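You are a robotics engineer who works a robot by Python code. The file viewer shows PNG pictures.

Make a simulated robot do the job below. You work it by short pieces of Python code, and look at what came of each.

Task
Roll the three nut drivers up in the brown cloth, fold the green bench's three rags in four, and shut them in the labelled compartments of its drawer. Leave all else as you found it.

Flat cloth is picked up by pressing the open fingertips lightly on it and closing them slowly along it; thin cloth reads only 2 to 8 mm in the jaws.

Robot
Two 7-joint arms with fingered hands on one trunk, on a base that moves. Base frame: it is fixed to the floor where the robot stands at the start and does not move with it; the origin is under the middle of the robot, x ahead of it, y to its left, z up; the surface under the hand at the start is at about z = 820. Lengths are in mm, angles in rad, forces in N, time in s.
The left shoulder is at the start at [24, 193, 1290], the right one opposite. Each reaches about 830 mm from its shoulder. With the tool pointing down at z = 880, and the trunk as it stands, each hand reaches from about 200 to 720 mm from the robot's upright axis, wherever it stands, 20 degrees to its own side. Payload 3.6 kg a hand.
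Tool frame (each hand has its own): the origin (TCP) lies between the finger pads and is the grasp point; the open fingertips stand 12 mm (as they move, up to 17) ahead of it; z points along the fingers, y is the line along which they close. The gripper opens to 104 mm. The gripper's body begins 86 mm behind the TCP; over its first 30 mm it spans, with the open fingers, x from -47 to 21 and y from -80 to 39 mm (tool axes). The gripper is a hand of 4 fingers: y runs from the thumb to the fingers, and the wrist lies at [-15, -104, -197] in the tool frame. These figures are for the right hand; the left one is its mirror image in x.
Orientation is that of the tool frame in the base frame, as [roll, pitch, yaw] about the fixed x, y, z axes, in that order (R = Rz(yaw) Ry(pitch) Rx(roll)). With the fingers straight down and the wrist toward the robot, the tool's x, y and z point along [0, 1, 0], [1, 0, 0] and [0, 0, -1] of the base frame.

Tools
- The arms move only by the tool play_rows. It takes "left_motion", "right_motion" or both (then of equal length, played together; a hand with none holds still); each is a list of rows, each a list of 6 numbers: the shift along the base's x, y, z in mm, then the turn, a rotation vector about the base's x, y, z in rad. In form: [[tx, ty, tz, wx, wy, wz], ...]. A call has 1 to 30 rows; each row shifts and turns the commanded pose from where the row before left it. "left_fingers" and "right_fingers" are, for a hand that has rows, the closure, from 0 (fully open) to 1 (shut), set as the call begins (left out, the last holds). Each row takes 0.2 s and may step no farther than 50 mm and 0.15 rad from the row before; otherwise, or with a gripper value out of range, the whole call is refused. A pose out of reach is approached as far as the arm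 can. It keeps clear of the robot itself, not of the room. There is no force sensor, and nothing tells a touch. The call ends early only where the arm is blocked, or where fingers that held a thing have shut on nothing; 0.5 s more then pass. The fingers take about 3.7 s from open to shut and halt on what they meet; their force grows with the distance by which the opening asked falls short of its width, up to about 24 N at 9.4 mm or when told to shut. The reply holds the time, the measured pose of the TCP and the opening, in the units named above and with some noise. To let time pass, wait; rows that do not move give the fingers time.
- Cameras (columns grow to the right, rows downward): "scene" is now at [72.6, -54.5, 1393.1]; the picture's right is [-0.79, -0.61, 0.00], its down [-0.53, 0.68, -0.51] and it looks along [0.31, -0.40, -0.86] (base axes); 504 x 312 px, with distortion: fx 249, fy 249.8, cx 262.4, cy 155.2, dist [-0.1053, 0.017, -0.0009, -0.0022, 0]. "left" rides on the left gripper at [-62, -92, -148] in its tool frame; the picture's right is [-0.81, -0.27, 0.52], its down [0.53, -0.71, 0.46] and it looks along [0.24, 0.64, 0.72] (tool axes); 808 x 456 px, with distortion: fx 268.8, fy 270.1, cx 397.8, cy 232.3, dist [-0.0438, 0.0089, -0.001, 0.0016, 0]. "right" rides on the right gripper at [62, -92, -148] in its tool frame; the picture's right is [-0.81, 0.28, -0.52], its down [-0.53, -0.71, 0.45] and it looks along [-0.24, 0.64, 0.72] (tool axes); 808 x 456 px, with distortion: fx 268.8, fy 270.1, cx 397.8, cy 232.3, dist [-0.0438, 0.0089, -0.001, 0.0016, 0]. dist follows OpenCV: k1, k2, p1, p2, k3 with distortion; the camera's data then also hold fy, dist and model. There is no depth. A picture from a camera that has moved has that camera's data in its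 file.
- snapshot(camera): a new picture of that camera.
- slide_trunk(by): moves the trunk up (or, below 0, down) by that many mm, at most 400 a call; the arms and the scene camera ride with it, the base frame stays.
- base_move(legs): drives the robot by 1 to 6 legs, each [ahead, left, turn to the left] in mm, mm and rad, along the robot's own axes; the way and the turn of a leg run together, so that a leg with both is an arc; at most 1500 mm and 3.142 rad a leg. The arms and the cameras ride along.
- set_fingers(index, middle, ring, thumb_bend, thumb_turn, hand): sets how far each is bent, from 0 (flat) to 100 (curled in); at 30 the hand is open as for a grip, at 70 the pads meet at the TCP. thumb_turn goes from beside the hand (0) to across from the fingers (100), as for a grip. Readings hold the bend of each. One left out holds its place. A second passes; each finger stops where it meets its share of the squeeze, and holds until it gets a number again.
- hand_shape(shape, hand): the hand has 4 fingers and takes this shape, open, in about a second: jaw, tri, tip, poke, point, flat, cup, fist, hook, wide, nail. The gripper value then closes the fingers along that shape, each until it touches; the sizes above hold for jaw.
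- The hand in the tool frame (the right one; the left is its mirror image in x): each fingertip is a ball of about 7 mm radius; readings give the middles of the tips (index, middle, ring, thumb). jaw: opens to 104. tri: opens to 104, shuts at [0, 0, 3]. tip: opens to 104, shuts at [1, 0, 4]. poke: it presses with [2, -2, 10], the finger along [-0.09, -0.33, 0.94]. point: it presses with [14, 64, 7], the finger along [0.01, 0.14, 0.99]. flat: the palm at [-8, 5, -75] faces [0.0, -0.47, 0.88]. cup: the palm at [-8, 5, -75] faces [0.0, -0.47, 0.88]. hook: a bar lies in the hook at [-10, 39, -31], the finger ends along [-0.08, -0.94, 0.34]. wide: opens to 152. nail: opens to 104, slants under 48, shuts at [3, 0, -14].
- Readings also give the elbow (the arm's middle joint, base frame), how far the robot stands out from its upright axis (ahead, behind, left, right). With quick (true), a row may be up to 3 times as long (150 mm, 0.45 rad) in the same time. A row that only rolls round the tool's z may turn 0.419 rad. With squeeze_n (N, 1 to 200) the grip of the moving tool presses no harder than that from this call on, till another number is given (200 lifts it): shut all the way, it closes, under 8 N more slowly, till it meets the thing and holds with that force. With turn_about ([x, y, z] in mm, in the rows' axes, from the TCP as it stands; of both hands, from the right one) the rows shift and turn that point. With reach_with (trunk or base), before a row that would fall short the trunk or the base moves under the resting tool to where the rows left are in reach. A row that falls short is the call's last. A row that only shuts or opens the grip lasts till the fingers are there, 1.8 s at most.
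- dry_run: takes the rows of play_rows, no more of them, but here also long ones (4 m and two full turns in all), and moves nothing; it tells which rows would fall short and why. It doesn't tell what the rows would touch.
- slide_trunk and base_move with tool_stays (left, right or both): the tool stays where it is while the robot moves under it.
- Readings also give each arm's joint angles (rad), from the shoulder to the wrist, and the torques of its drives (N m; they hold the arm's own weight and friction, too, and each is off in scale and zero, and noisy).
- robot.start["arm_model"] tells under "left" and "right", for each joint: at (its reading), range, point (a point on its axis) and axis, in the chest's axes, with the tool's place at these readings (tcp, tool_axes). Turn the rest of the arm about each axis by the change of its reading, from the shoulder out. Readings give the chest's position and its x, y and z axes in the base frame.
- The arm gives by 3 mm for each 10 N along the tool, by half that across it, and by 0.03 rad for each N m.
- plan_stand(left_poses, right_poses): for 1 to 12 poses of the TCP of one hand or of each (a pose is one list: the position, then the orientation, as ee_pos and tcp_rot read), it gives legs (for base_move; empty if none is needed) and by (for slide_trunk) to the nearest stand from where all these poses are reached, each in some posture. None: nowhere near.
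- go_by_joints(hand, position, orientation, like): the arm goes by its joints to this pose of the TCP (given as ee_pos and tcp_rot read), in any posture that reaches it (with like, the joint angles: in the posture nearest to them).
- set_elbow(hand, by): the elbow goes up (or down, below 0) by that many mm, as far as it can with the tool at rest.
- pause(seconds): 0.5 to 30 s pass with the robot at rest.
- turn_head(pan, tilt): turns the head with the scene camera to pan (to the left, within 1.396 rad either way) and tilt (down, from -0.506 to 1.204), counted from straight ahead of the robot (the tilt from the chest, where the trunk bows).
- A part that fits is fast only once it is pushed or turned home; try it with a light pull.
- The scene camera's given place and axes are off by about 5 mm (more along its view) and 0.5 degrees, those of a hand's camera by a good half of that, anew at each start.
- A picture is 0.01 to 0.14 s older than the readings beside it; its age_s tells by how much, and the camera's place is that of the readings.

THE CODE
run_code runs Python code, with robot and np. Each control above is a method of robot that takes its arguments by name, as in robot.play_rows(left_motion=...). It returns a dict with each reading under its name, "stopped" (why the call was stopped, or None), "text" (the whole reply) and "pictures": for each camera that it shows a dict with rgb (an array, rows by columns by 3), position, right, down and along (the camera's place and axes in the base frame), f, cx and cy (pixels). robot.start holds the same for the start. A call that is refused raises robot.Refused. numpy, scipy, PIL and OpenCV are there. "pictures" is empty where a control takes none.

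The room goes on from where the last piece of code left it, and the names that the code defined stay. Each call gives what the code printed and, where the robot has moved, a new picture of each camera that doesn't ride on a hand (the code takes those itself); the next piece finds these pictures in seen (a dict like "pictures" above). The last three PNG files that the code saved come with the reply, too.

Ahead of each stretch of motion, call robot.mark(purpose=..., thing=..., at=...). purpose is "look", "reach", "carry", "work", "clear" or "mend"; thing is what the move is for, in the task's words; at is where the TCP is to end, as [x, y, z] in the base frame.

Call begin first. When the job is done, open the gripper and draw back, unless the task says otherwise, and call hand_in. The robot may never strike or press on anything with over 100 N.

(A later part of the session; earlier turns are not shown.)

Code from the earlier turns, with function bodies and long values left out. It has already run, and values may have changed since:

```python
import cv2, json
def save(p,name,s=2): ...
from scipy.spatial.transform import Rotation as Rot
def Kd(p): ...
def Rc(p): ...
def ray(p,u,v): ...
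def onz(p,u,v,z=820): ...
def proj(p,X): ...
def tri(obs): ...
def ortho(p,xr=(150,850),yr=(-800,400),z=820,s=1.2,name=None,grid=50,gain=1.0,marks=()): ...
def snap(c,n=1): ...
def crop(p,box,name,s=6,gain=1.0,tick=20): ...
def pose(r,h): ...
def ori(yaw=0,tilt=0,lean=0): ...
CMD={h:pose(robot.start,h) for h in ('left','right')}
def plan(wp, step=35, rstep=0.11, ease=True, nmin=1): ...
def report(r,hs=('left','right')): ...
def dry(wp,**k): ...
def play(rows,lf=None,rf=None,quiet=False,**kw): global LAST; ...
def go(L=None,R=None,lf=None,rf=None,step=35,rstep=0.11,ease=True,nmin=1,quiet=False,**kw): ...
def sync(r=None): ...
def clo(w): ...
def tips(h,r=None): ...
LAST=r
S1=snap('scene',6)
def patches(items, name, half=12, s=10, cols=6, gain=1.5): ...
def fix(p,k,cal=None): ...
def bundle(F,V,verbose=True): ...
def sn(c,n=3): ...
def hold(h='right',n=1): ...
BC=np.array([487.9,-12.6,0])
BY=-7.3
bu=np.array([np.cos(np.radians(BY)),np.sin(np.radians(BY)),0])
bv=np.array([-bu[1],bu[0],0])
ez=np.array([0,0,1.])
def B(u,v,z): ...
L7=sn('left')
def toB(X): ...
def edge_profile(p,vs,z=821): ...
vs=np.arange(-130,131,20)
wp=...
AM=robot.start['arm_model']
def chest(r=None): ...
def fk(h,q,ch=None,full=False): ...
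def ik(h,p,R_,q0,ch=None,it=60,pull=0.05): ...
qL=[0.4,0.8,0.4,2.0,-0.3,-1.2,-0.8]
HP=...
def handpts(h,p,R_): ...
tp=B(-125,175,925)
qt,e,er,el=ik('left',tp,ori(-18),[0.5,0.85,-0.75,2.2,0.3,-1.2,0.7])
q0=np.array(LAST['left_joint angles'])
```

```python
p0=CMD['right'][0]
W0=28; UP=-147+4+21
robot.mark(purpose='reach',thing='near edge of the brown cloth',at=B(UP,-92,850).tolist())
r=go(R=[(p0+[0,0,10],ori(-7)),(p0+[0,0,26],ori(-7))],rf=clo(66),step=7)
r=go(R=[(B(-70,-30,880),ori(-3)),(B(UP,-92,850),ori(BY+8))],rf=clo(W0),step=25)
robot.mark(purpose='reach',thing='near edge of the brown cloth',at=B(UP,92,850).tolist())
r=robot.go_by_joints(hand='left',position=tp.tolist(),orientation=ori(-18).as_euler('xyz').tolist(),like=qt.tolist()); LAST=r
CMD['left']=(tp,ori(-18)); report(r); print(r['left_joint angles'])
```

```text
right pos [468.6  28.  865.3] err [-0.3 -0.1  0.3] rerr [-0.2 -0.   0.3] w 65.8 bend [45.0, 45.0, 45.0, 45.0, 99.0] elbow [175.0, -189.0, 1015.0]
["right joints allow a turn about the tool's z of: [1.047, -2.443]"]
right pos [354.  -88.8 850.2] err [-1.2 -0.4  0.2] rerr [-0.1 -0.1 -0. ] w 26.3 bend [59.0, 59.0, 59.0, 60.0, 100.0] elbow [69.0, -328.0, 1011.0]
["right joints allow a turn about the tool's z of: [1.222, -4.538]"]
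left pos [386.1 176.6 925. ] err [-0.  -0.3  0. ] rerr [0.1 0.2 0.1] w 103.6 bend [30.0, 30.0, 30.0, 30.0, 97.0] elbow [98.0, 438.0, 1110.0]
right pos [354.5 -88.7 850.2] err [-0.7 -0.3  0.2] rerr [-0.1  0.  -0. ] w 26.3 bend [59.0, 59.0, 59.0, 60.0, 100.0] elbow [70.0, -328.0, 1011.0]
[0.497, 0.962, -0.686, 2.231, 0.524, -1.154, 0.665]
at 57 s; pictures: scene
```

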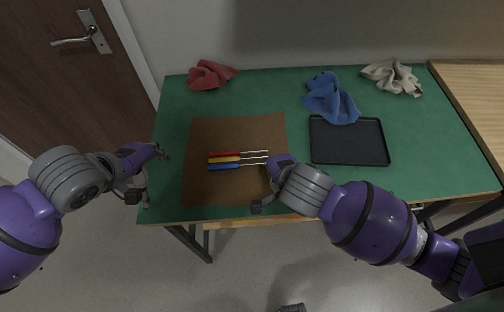

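```python
oL=ori(BY-8); oR=ori(BY+8)
wp={'left':[(B(UP,120,880),ori(-16)),(B(UP,92,850),oL),(B(UP,92,835),oL)],'right':[(B(UP,-92,850),oR),(B(UP,-92,848),oR),(B(UP,-92,835),oR)]}
r=go(L=wp['left'],R=wp['right'],lf=clo(W0),step=[14,8,5])
def probe(n=1):
    r=LAST
    for h in ('left','right'): print(h,'z cmd %.1f meas %.1f'%(CMD[h][0][2],r[h+'_ee_pos'][2]),'tips z',tips(h)[:,2].round(1),'tq',r[h+'_joint torques'])
probe()
for z in (831.5,829.5):
    r=go(L=[(B(UP,92,z),oL)],R=[(B(UP,-92,z),oR)],quiet=True); probe()
L9=sn('left'); R9=sn('right'); save(L9,'left.png'); save(R9,'right.png')
```

```text
left pos [378.1  94.5 835.4] err [-0.5  0.3  0.4] rerr [0.1 0.2 0.1] w 27.7 bend [59.0, 59.0, 59.0, 60.0, 100.0] elbow [98.0, 360.0, 1035.0]
right pos [355.  -89.  834.8] err [-0.2 -0.6 -0.2] rerr [-0.2  0.  -0. ] w 26.3 bend [59.0, 59.0, 59.0, 60.0, 100.0] elbow [66.0, -326.0, 1010.0]
["left joints allow a turn about the tool's z of: [4.014, -1.571]", "right joints allow a turn about the tool's z of: [1.222, -4.363]"]
left z cmd 835.0 meas 835.4 tips z [831.3 831.5 834.7 832.5] tq [6.8, 1.3, 4.67, 5.8, -0.08, 0.58, -0.12]
right z cmd 835.0 meas 834.8 tips z [830.4 830.5 833.4 832.8] tq [4.96, 2.06, 2.31, 5.61, -0.57, 0.65, -0.07]
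left z cmd 831.5 meas 833.0 tips z [829.  829.2 832.4 830. ] tq [5.76, 1.5, 3.98, 4.86, 0.2, 0.4, -0.17]
right z cmd 831.5 meas 833.2 tips z [828.8 829.  831.8 831.2] tq [3.88, 2.54, 2.01, 4.75, -0.34, 0.45, -0.1]
left z cmd 829.5 meas 832.9 tips z [828.9 829.1 832.3 829.9] tq [5.12, 1.55, 2.85, 3.8, 0.45, 0.15, -0.17]
right z cmd 829.5 meas 832.9 tips z [828.5 828.6 831.4 830.9] tq [3.86, 2.55, 1.61, 3.59, -0.04, 0.15, -0.2]
at 62 s; pictures: scene, left.png, right.png
```

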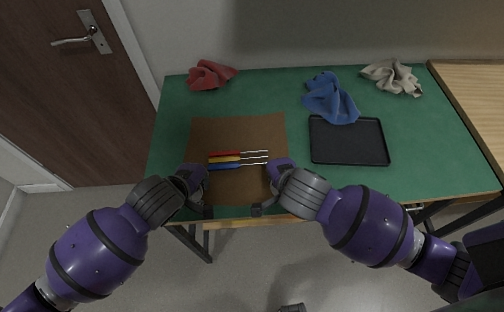

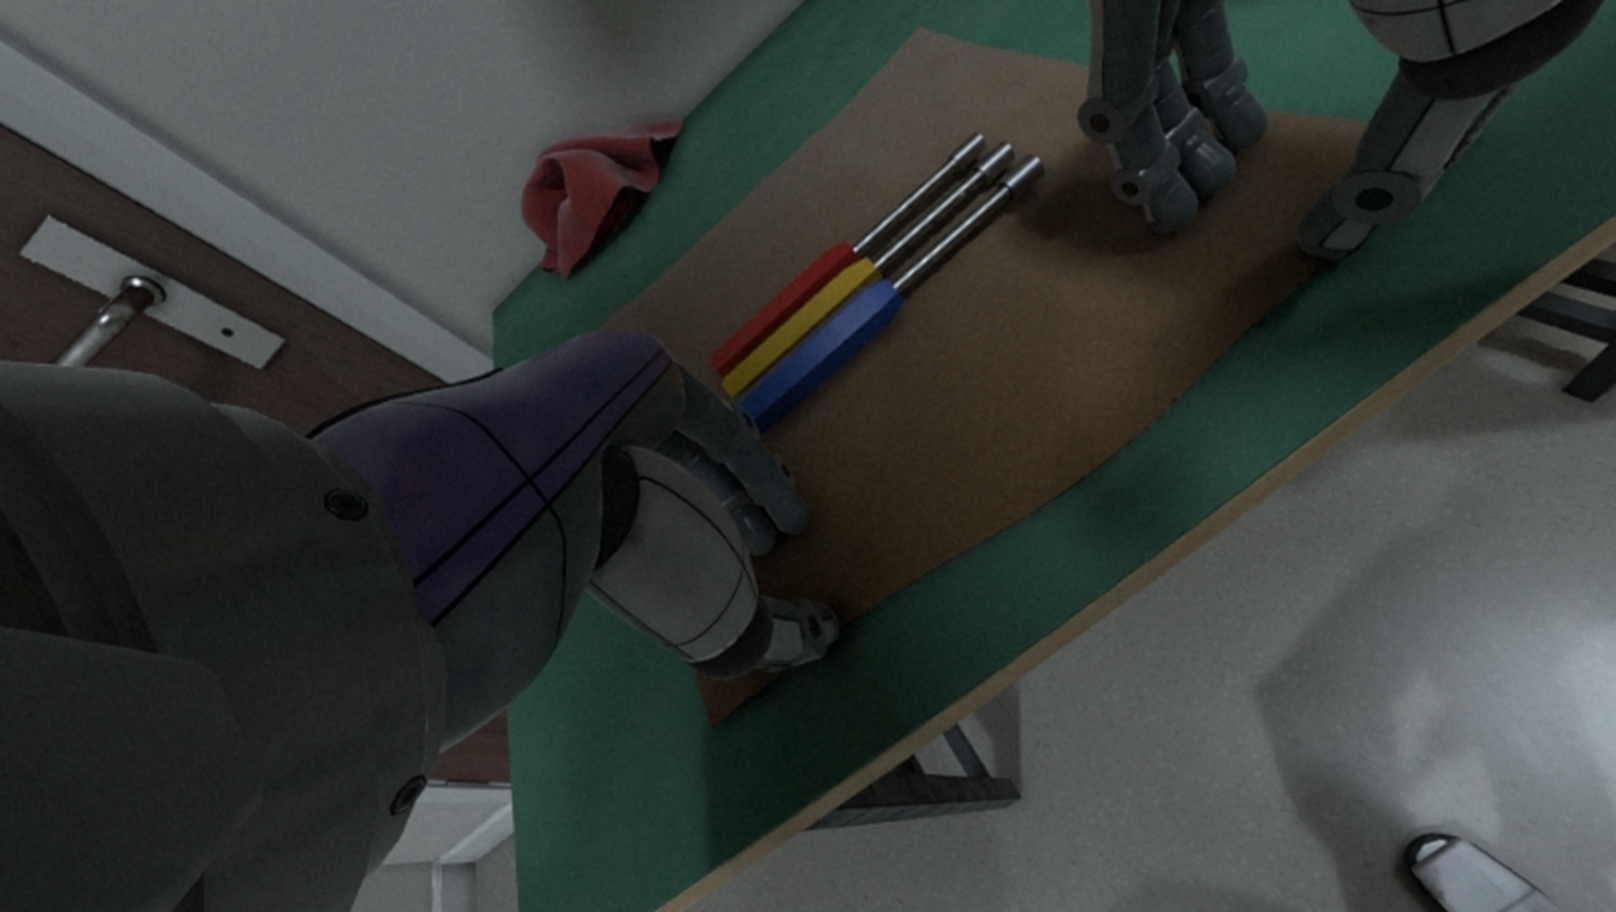

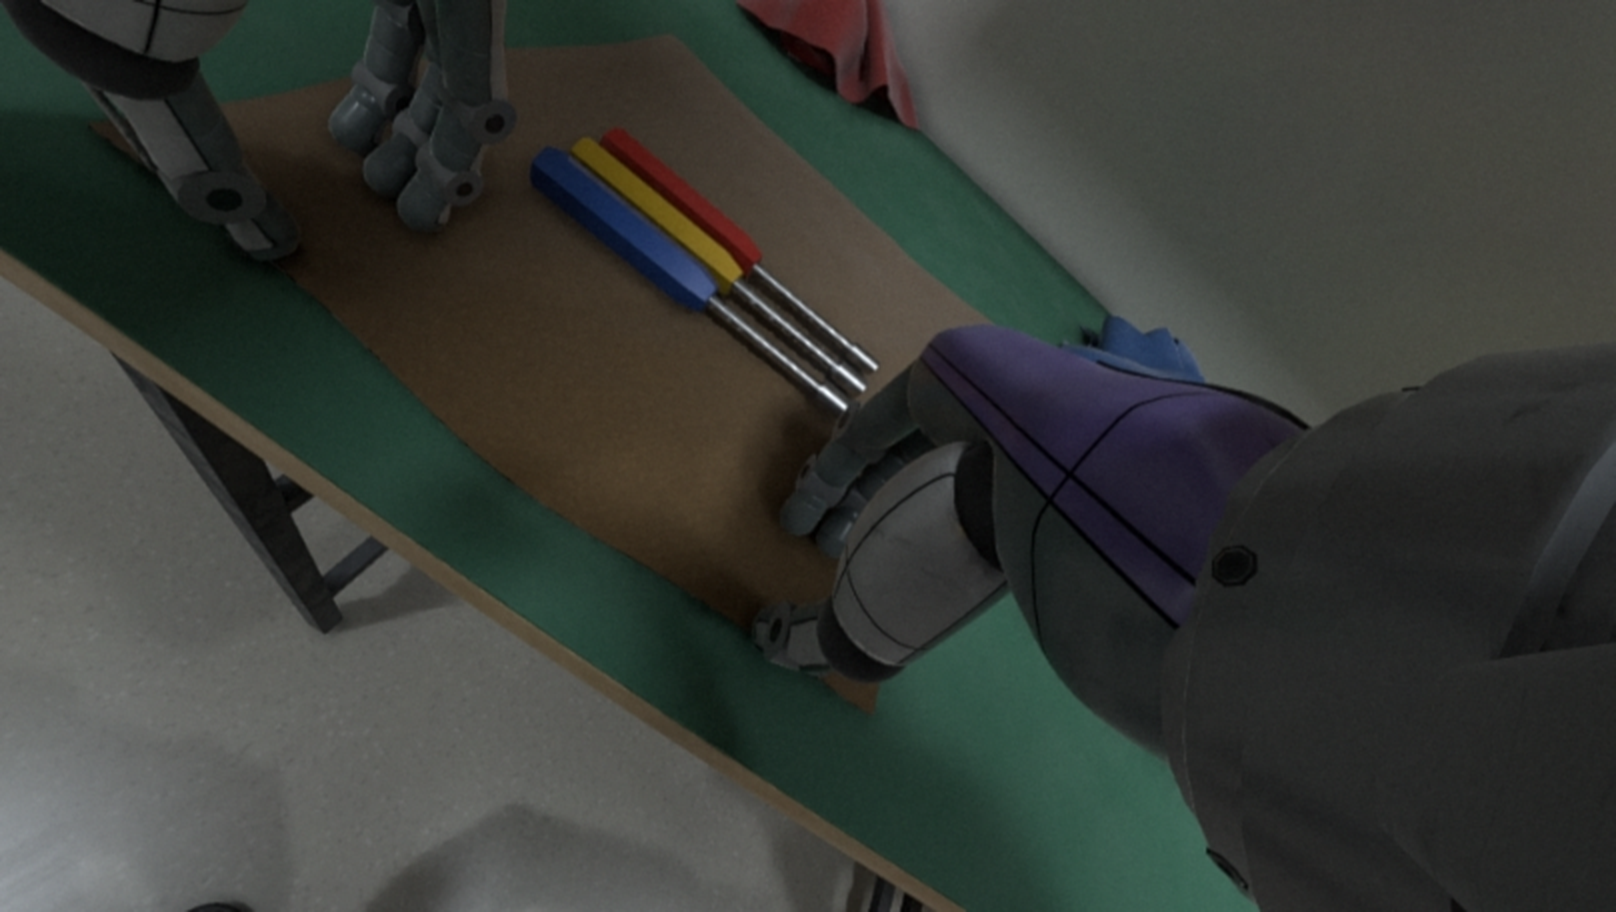

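```python
oL=ori(BY-8,-1.5); oR=ori(BY+8,-3)
robot.mark(purpose='work',thing='near edge of the brown cloth',at=B(UP+12,-92,831).tolist())
r=go(L=[(B(UP,92,831),oL)],R=[(B(UP,-92,831),oR)],quiet=True); probe()
r=go(L=[(B(UP+12,91,831),oL)],R=[(B(UP+12,-91,831),oR)],lf=1,rf=1,nmin=7,ease=False,squeeze_n=20); probe()
print(r['left_fingertips'],r['right_fingertips'])
L9=sn('left'); R9=sn('right'); save(L9,'left.png'); save(R9,'right.png')
```

```text
left z cmd 831.0 meas 833.3 tips z [829.8 830.  833.3 830.1] tq [4.78, 1.17, 3.16, 4.28, 0.13, 0.45, -0.07]
right z cmd 831.0 meas 833.9 tips z [830.5 830.6 833.5 829.8] tq [2.81, 2.41, 1.43, 3.29, 0.01, 0.37, -0.08]
left pos [390.1  91.3 832.4] err [-0.3 -0.3  1.4] rerr [0.1 0.2 0.1] w 1.7 bend [72.0, 72.0, 72.0, 64.0, 100.0] elbow [104.0, 357.0, 1035.0]
right pos [366.9 -88.7 832.7] err [-0.3  0.2  1.7] rerr [-0.1  0.2 -0. ] w 0.0 bend [71.0, 72.0, 72.0, 65.0, 100.0] elbow [66.0, -325.0, 1009.0]
["left joints allow a turn about the tool's z of: [4.014, -1.571]", "right joints allow a turn about the tool's z of: [1.047, -4.712]"]
left z cmd 831.0 meas 832.4 tips z [830.  829.3 832.  830.8] tq [6.07, 1.62, 4.49, 4.1, -0.09, 0.28, -0.14]
right z cmd 831.0 meas 832.7 tips z [829.3 829.  833.1 830.2] tq [4.59, 2.71, 2.13, 4.8, -0.49, 0.3, -0.12]
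[[-5.5, -2.8, 2.3], [9.8, -1.9, 3.1], [26.7, -0.3, 0.4], [-1.8, -12.0, 1.3]] [[6.5, -0.1, 3.4], [-11.1, -2.4, 3.6], [-28.0, -0.2, -0.4], [0.2, -11.4, 1.9]]
at 65 s; pictures: scene, left.png, right.png
```

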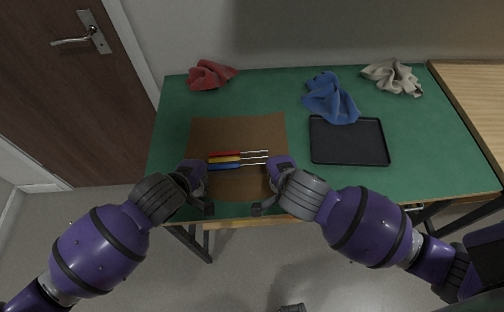

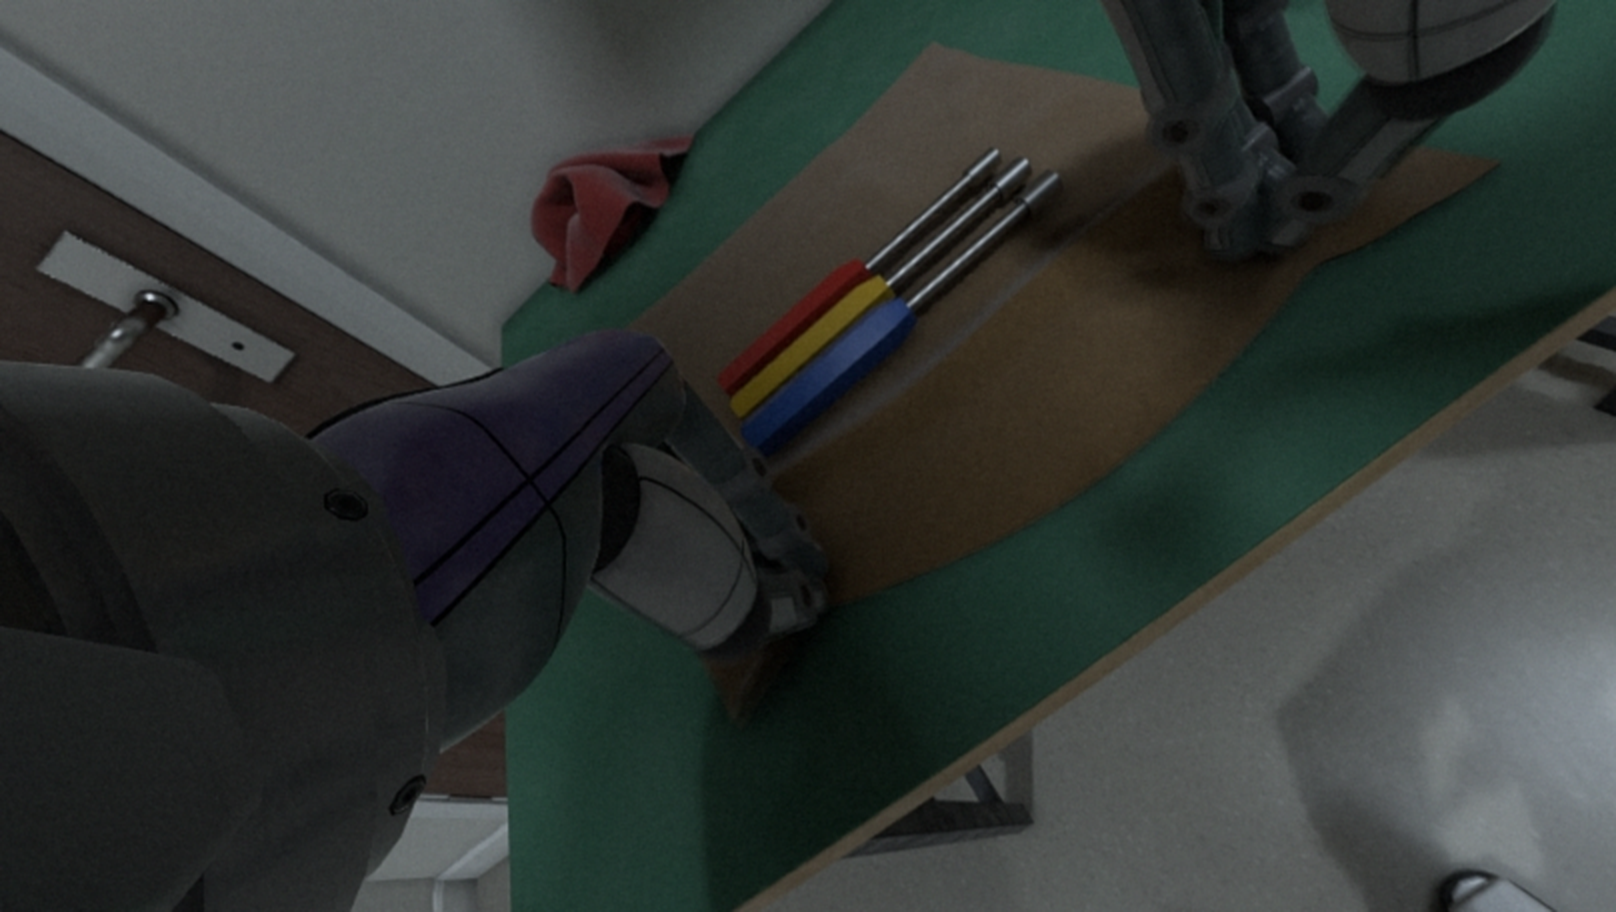

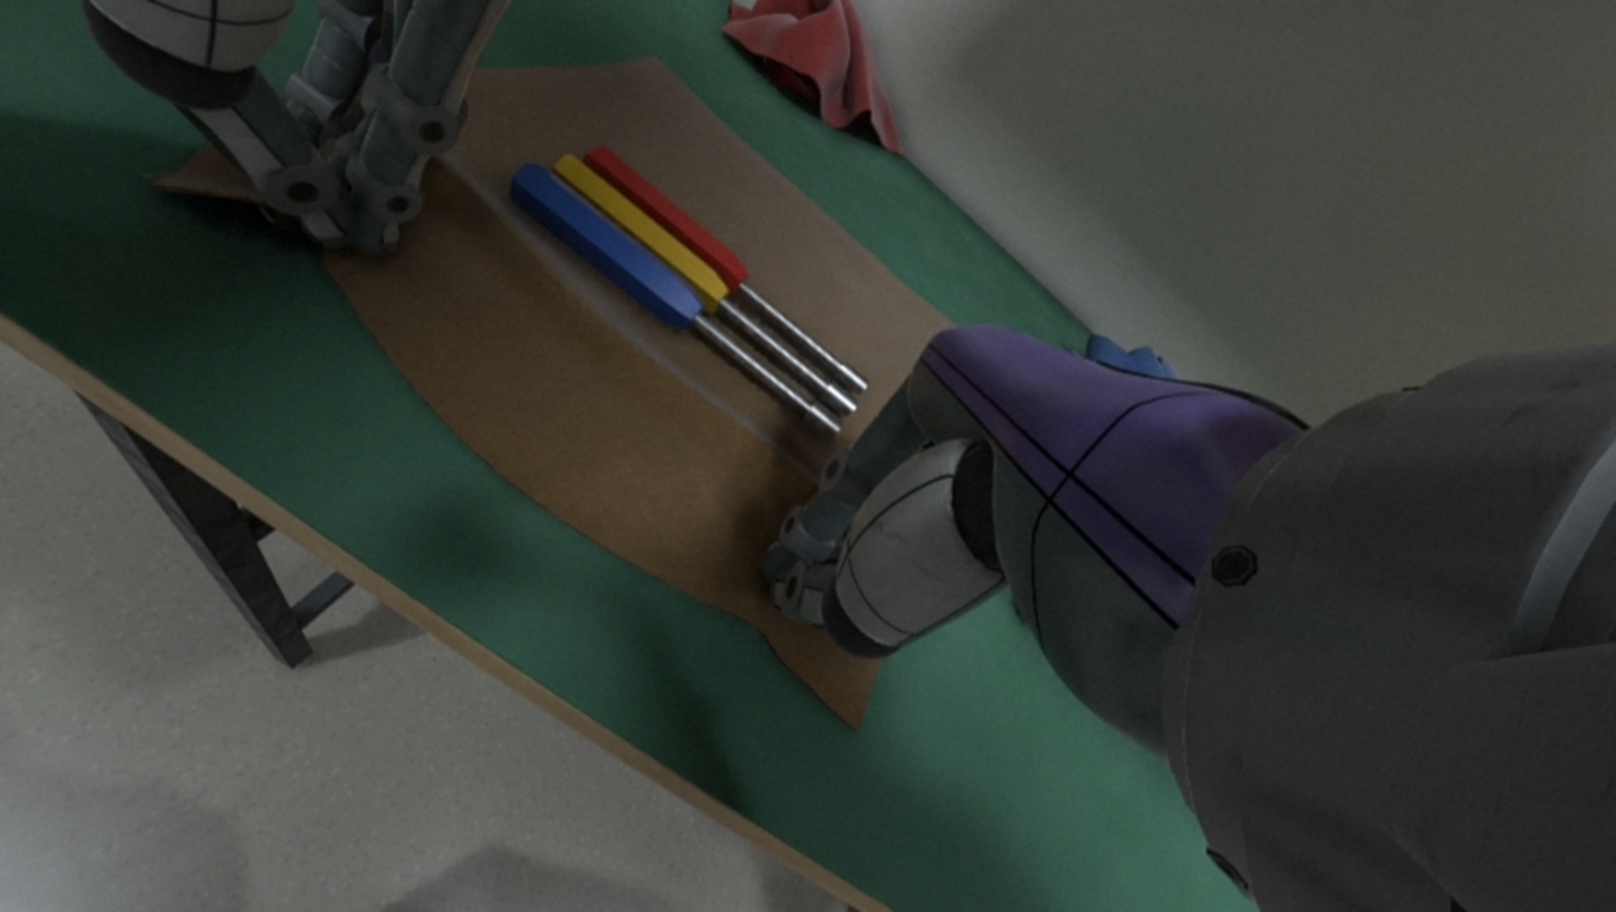

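```python
L9=sn('left',8); R9=sn('right',8)
crop(L9,(520,30,780,200),'c1.png',5,2.0); crop(R9,(50,20,290,190),'c2.png',5,2.0)
```

```text
at 65 s; pictures: c1.png, c2.png
```

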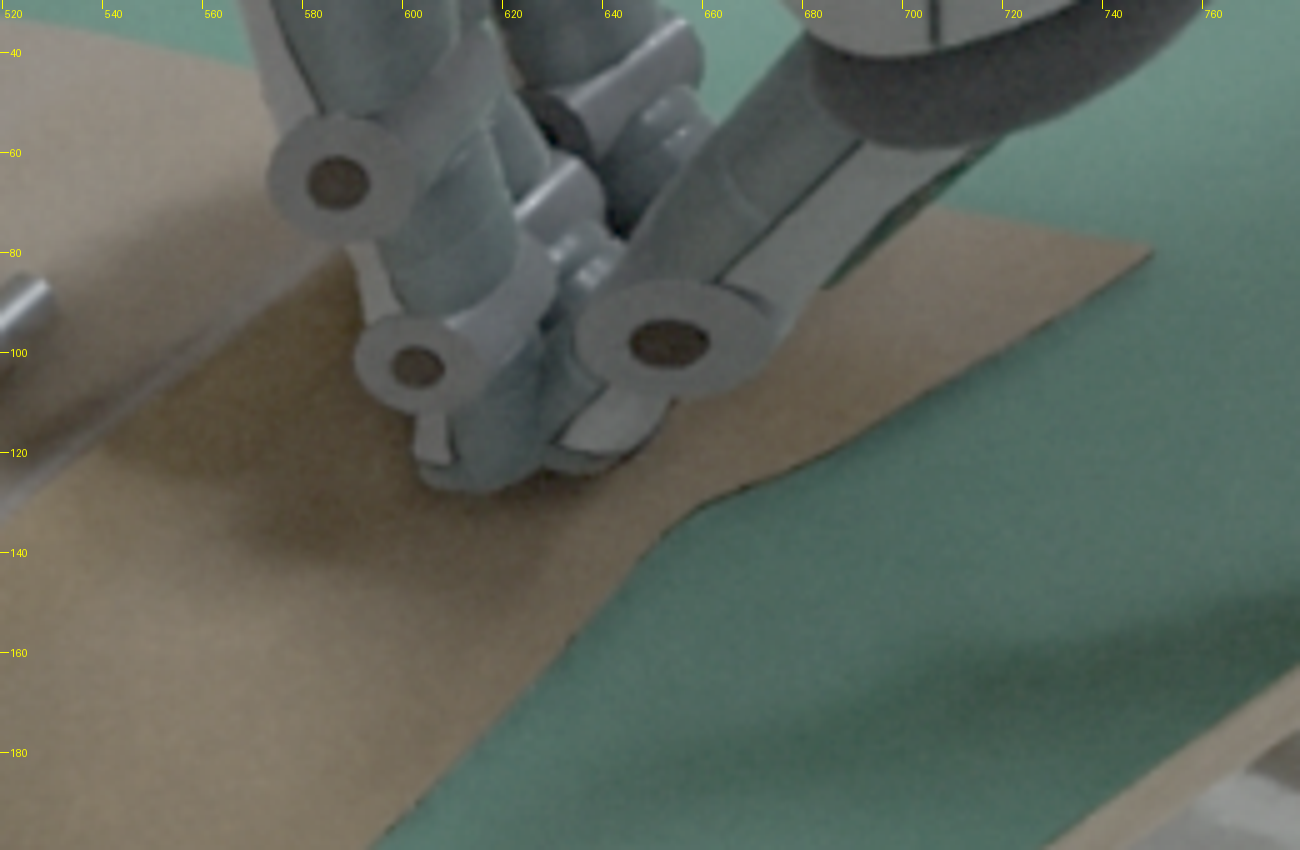

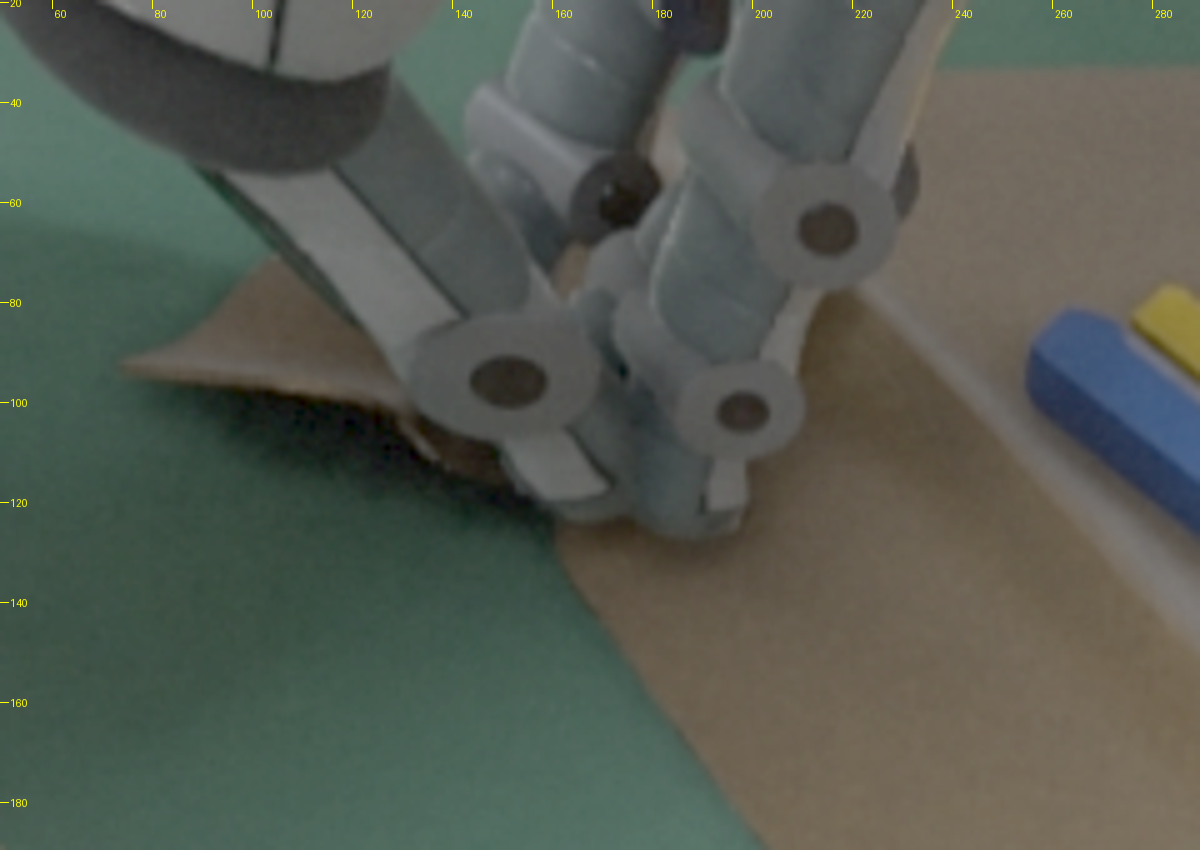

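```python
robot.mark(purpose='mend',thing='near edge of the brown cloth',at=B(UP+8,-91,840).tolist())
oR=ori(BY+8,0.5)
r=go(L=[(B(UP+12,91,843),oL)],R=[(B(UP+12,-91,840),oR)],step=6,quiet=True)
r=go(R=[(B(UP+8,-91,840),oR)],rf=clo(36),nmin=6); report(r)
L9=sn('left',4); R9=sn('right',4); save(L9,'left.png'); save(R9,'right.png')
```

```text
right pos [362.6 -88.8 839.5] err [-0.7 -0.4 -0.5] rerr [ 0.  -0.  -0.1] w 37.0 bend [56.0, 56.0, 56.0, 56.0, 100.0] elbow [73.0, -324.0, 1009.0]
["right joints allow a turn about the tool's z of: [1.222, -4.363]"]
left pos [390.2  91.3 842.7] err [-0.2 -0.3 -0.3] rerr [0.1 0.1 0.1] w 0.0 bend [71.0, 73.0, 72.0, 67.0, 100.0] elbow [105.0, 358.0, 1036.0]
right pos [362.6 -88.8 839.5] err [-0.7 -0.4 -0.5] rerr [ 0.  -0.  -0.1] w 37.0 bend [56.0, 56.0, 56.0, 56.0, 100.0] elbow [73.0, -324.0, 1009.0]
["right joints allow a turn about the tool's z of: [1.222, -4.363]"]
at 68 s; pictures: scene, left.png, right.png
```

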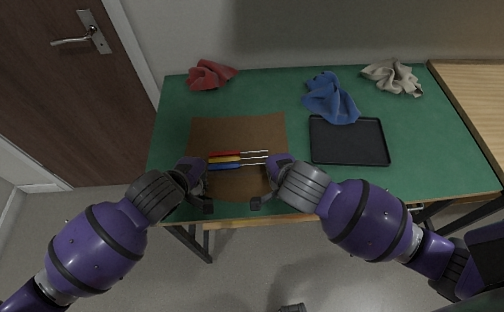

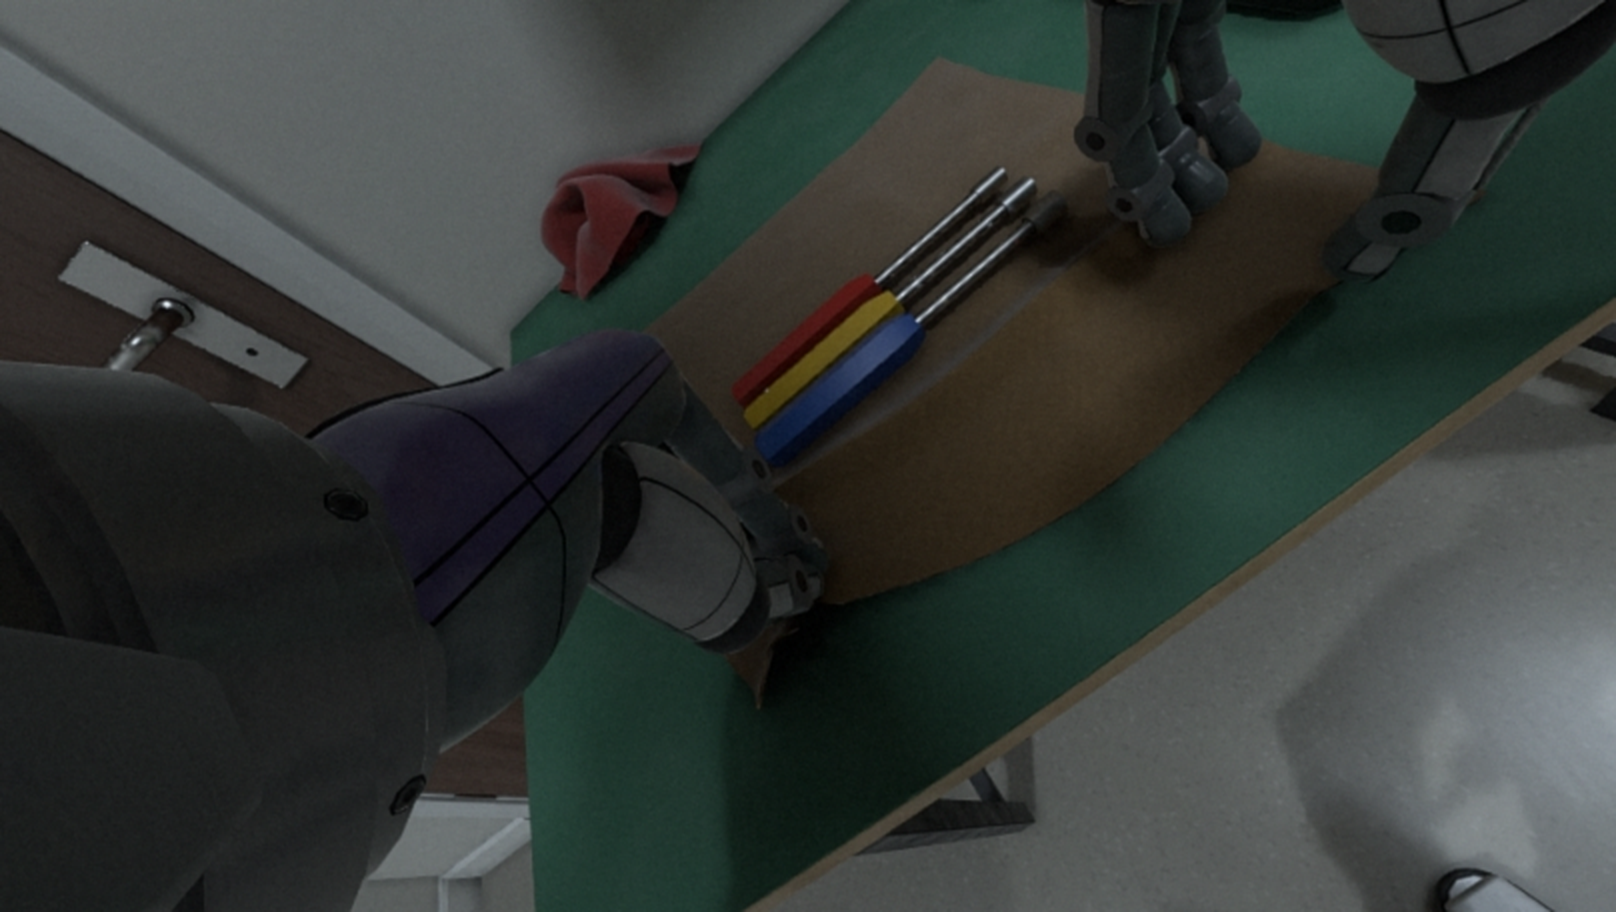

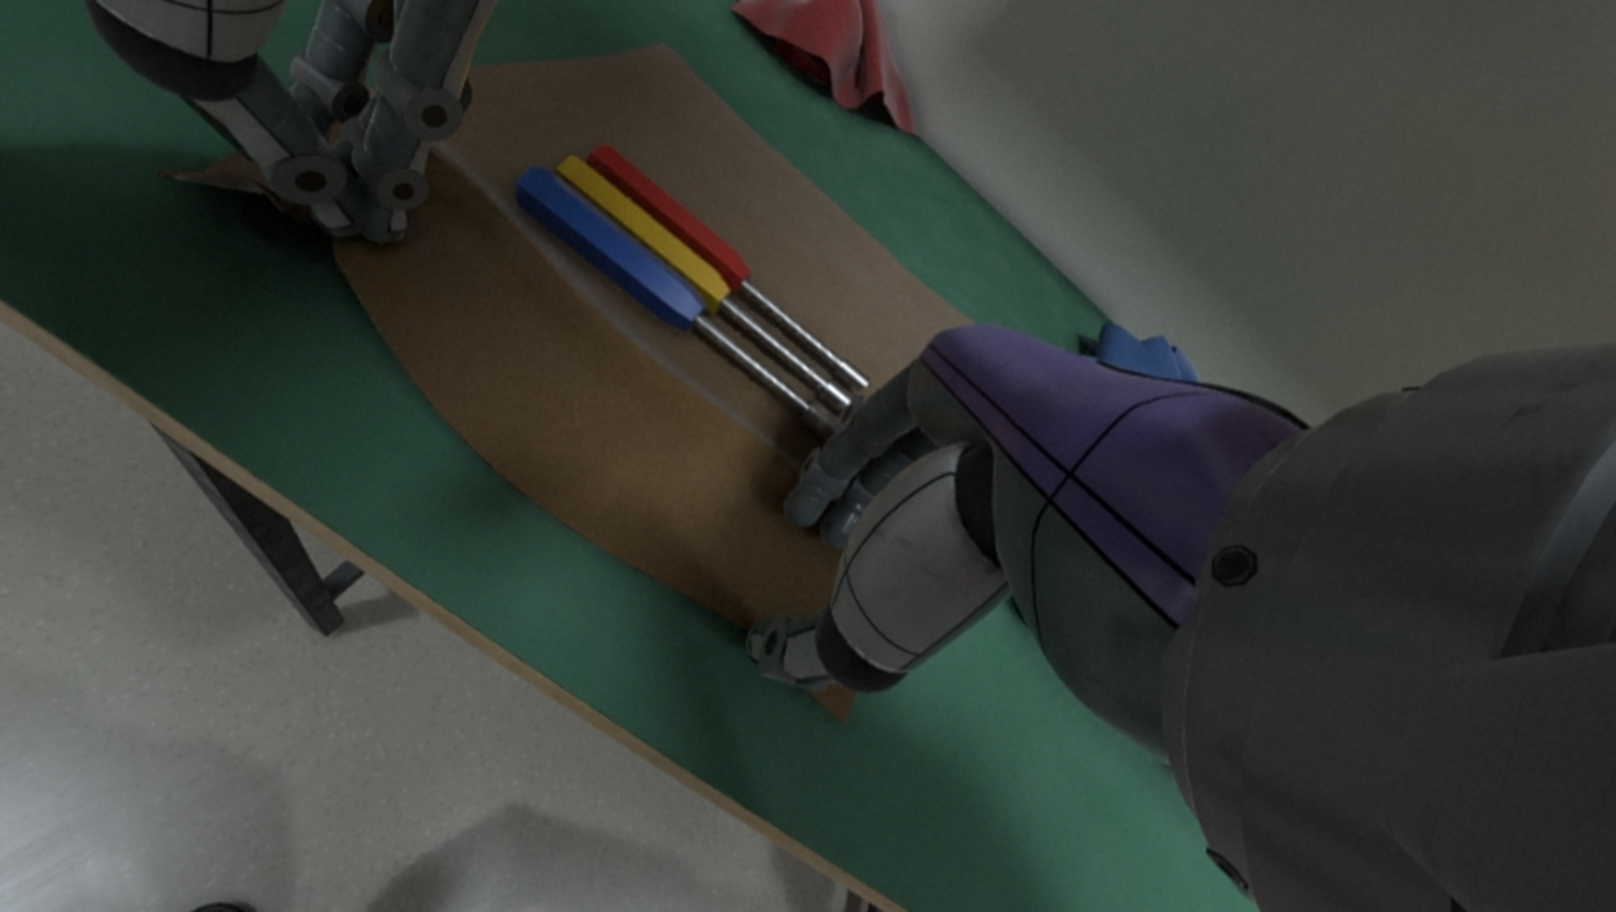

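```python
R9=sn('right',8); crop(R9,(50,20,290,190),'c2.png',5,2.0)
vs=np.arange(-130,131,20); print(vs); print(edge_profile(L9,vs)); print(edge_profile(R9,vs)); print(toB(tips('right')).round(1))
ortho(L9,(290,520),(-180,180),z=821,s=3,name='c1.png',gain=1.6,marks=tips('right'))
```

```text
[-130 -110  -90  -70  -50  -30  -10   10   30   50   70   90  110  130]
[-142.5 -141.  -136.5 -139.  -141.5 -144.  -144.5 -143.5 -140.5 -135.
 -128.  -120.5 -126.  -135.5]
[-144.  -144.  -137.5 -139.5 -142.5 -144.5 -145.5 -144.  -141.  -135.5
 -128.5 -121.  -121.5 -130.5]
[[ -90.4  -82.   834.8]
 [ -87.9  -99.3  835.2]
 [ -85.9 -116.1  838.5]
 [-140.7  -94.8  836.4]]
at 68 s; pictures: c2.png, c1.png
```

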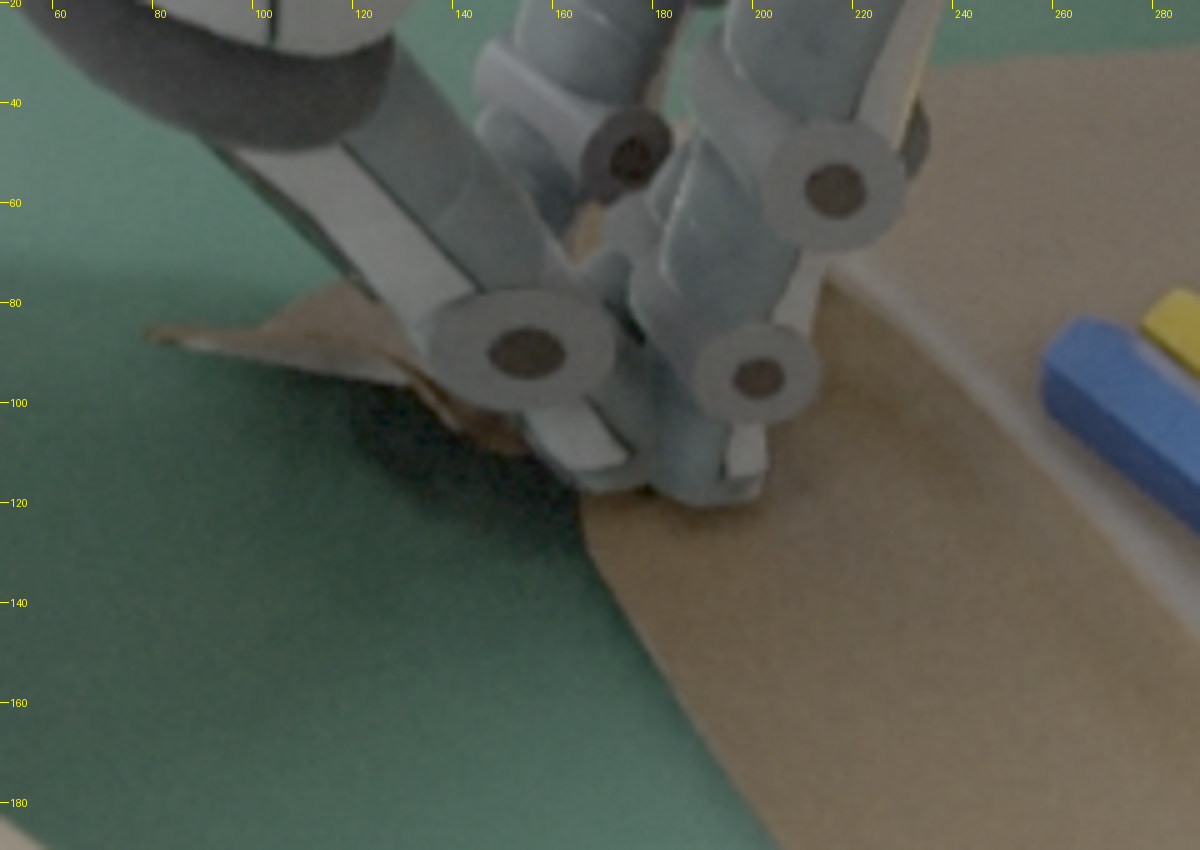

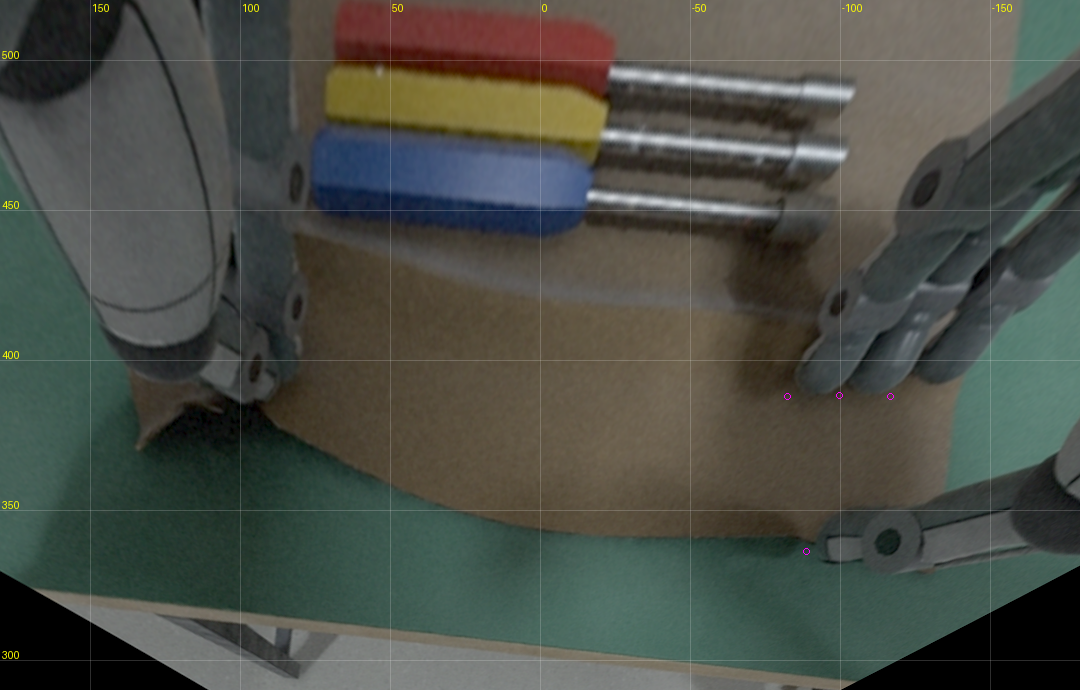

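```python
robot.mark(purpose='work',thing='near edge of the brown cloth',at=B(UP+21,-91,830.5).tolist())
r=go(R=[(B(UP+12,-91,836),oR),(B(UP+13,-91,830.5),oR)],step=4,quiet=True); probe()
r=go(R=[(B(UP+21,-91,830.5),oR)],rf=1,nmin=12,ease=False,squeeze_n=6); probe(); print(r['right_fingertips'])
L9=sn('left',6); crop(L9,(520,30,780,230),'c1.png',5,2.0)
```

```text
left z cmd 843.0 meas 842.6 tips z [840.2 840.4 842.2 841.5] tq [7.11, 1.02, 4.77, 5.45, -0.05, 0.61, -0.12]
right z cmd 830.5 meas 832.6 tips z [829.  828.4 831.6 829.2] tq [4.64, 3.18, 2.14, 4.55, -0.07, 0.32, -0.15]
right pos [374.5 -89.5 832.2] err [-1.7  0.5  1.7] rerr [ 0.2  0.1 -0.1] w 8.1 bend [71.0, 63.0, 70.0, 67.0, 100.0] elbow [82.0, -323.0, 1011.0]
["right joints allow a turn about the tool's z of: [1.571, -4.189]"]
left z cmd 843.0 meas 842.9 tips z [840.5 840.7 842.5 841.8] tq [7.42, 1.45, 4.86, 5.53, -0.09, 0.59, -0.13]
right z cmd 830.5 meas 832.2 tips z [828.4 828.4 831.7 830.4] tq [6.35, 2.67, 2.66, 3.85, -0.69, 0.53, -0.16]
[[6.0, 1.9, 3.8], [-11.3, 16.7, 3.6], [-28.0, 6.7, 0.3], [-0.7, -11.7, 1.9]]
at 74 s; pictures: scene, c1.png
```

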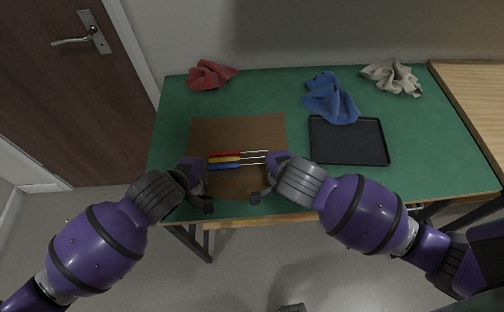

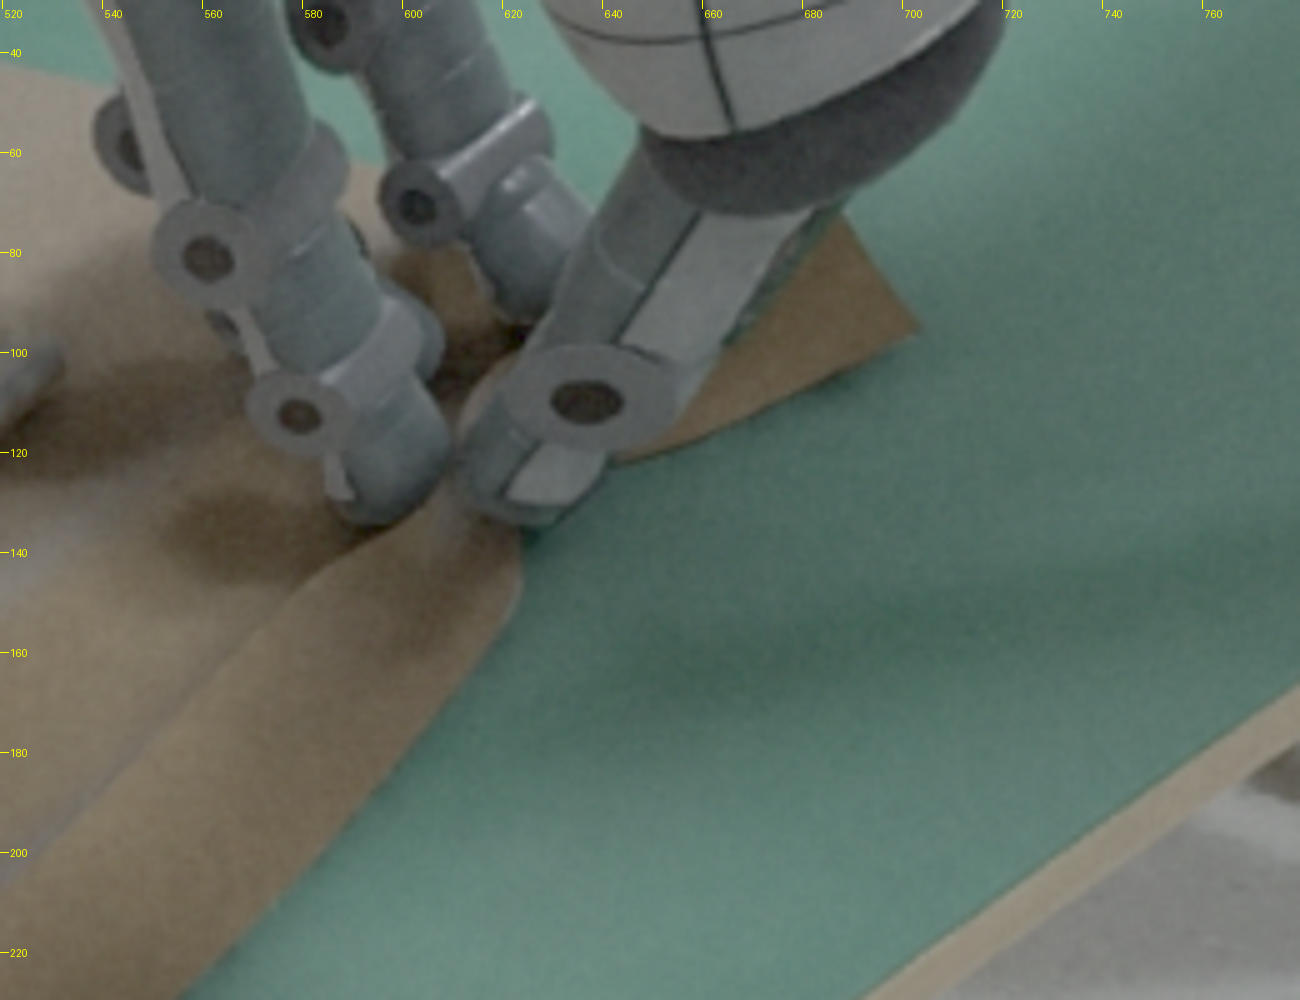

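```python
robot.mark(purpose='work',thing='brown cloth flap over the drivers',at=B(-6,-91,856).tolist())
oL=lambda t:ori(BY-6,t); oR=lambda t:ori(BY+6,t)
r=go(L=[(B(UP+13,91,844),oL(0))],R=[(B(UP+21,-91,833),oR(0))],lf=1,rf=1,nmin=3,squeeze_n=20)
wl=[(B(-92,91,870),oL(5)),(B(-62,91,893),oL(12))]; wr=[(B(-87,-91,858),oR(5)),(B(-63,-91,876),oR(12))]
r=go(L=wl,R=wr,step=14)
L9=sn('left',4); R9=sn('right',4); save(L9,'left.png'); save(R9,'right.png')
```

```text
left pos [391.5  91.2 843.8] err [ 0.2 -0.3 -0.2] rerr [-0.1 -0.1  0. ] w 0.0 bend [71.0, 73.0, 72.0, 67.0, 100.0] elbow [109.0, 353.0, 1035.0]
right pos [375.6 -89.9 833. ] err [-0.6  0.1  0. ] rerr [ 0.2  0.1 -0.1] w 3.1 bend [71.0, 66.0, 71.0, 70.0, 100.0] elbow [80.0, -319.0, 1009.0]
["left joints allow a turn about the tool's z of: [4.014, -1.396]", "right joints allow a turn about the tool's z of: [1.396, -4.363]"]
left pos [437.8  85.2 892.8] err [-0.2 -0.3 -0.2] rerr [-0.2 -0.2  0. ] w 0.0 bend [71.0, 72.0, 71.0, 66.0, 100.0] elbow [185.0, 320.0, 1053.0]
right pos [413.6 -94.6 876.1] err [-0.2  0.3  0.1] rerr [ 0.1  0.  -0. ] w 0.3 bend [73.0, 64.0, 71.0, 74.0, 100.0] elbow [145.0, -299.0, 1022.0]
["left joints allow a turn about the tool's z of: [2.443, -0.873]", "right joints allow a turn about the tool's z of: [1.222, -3.665]"]
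at 78 s; pictures: scene, left.png, right.png
```

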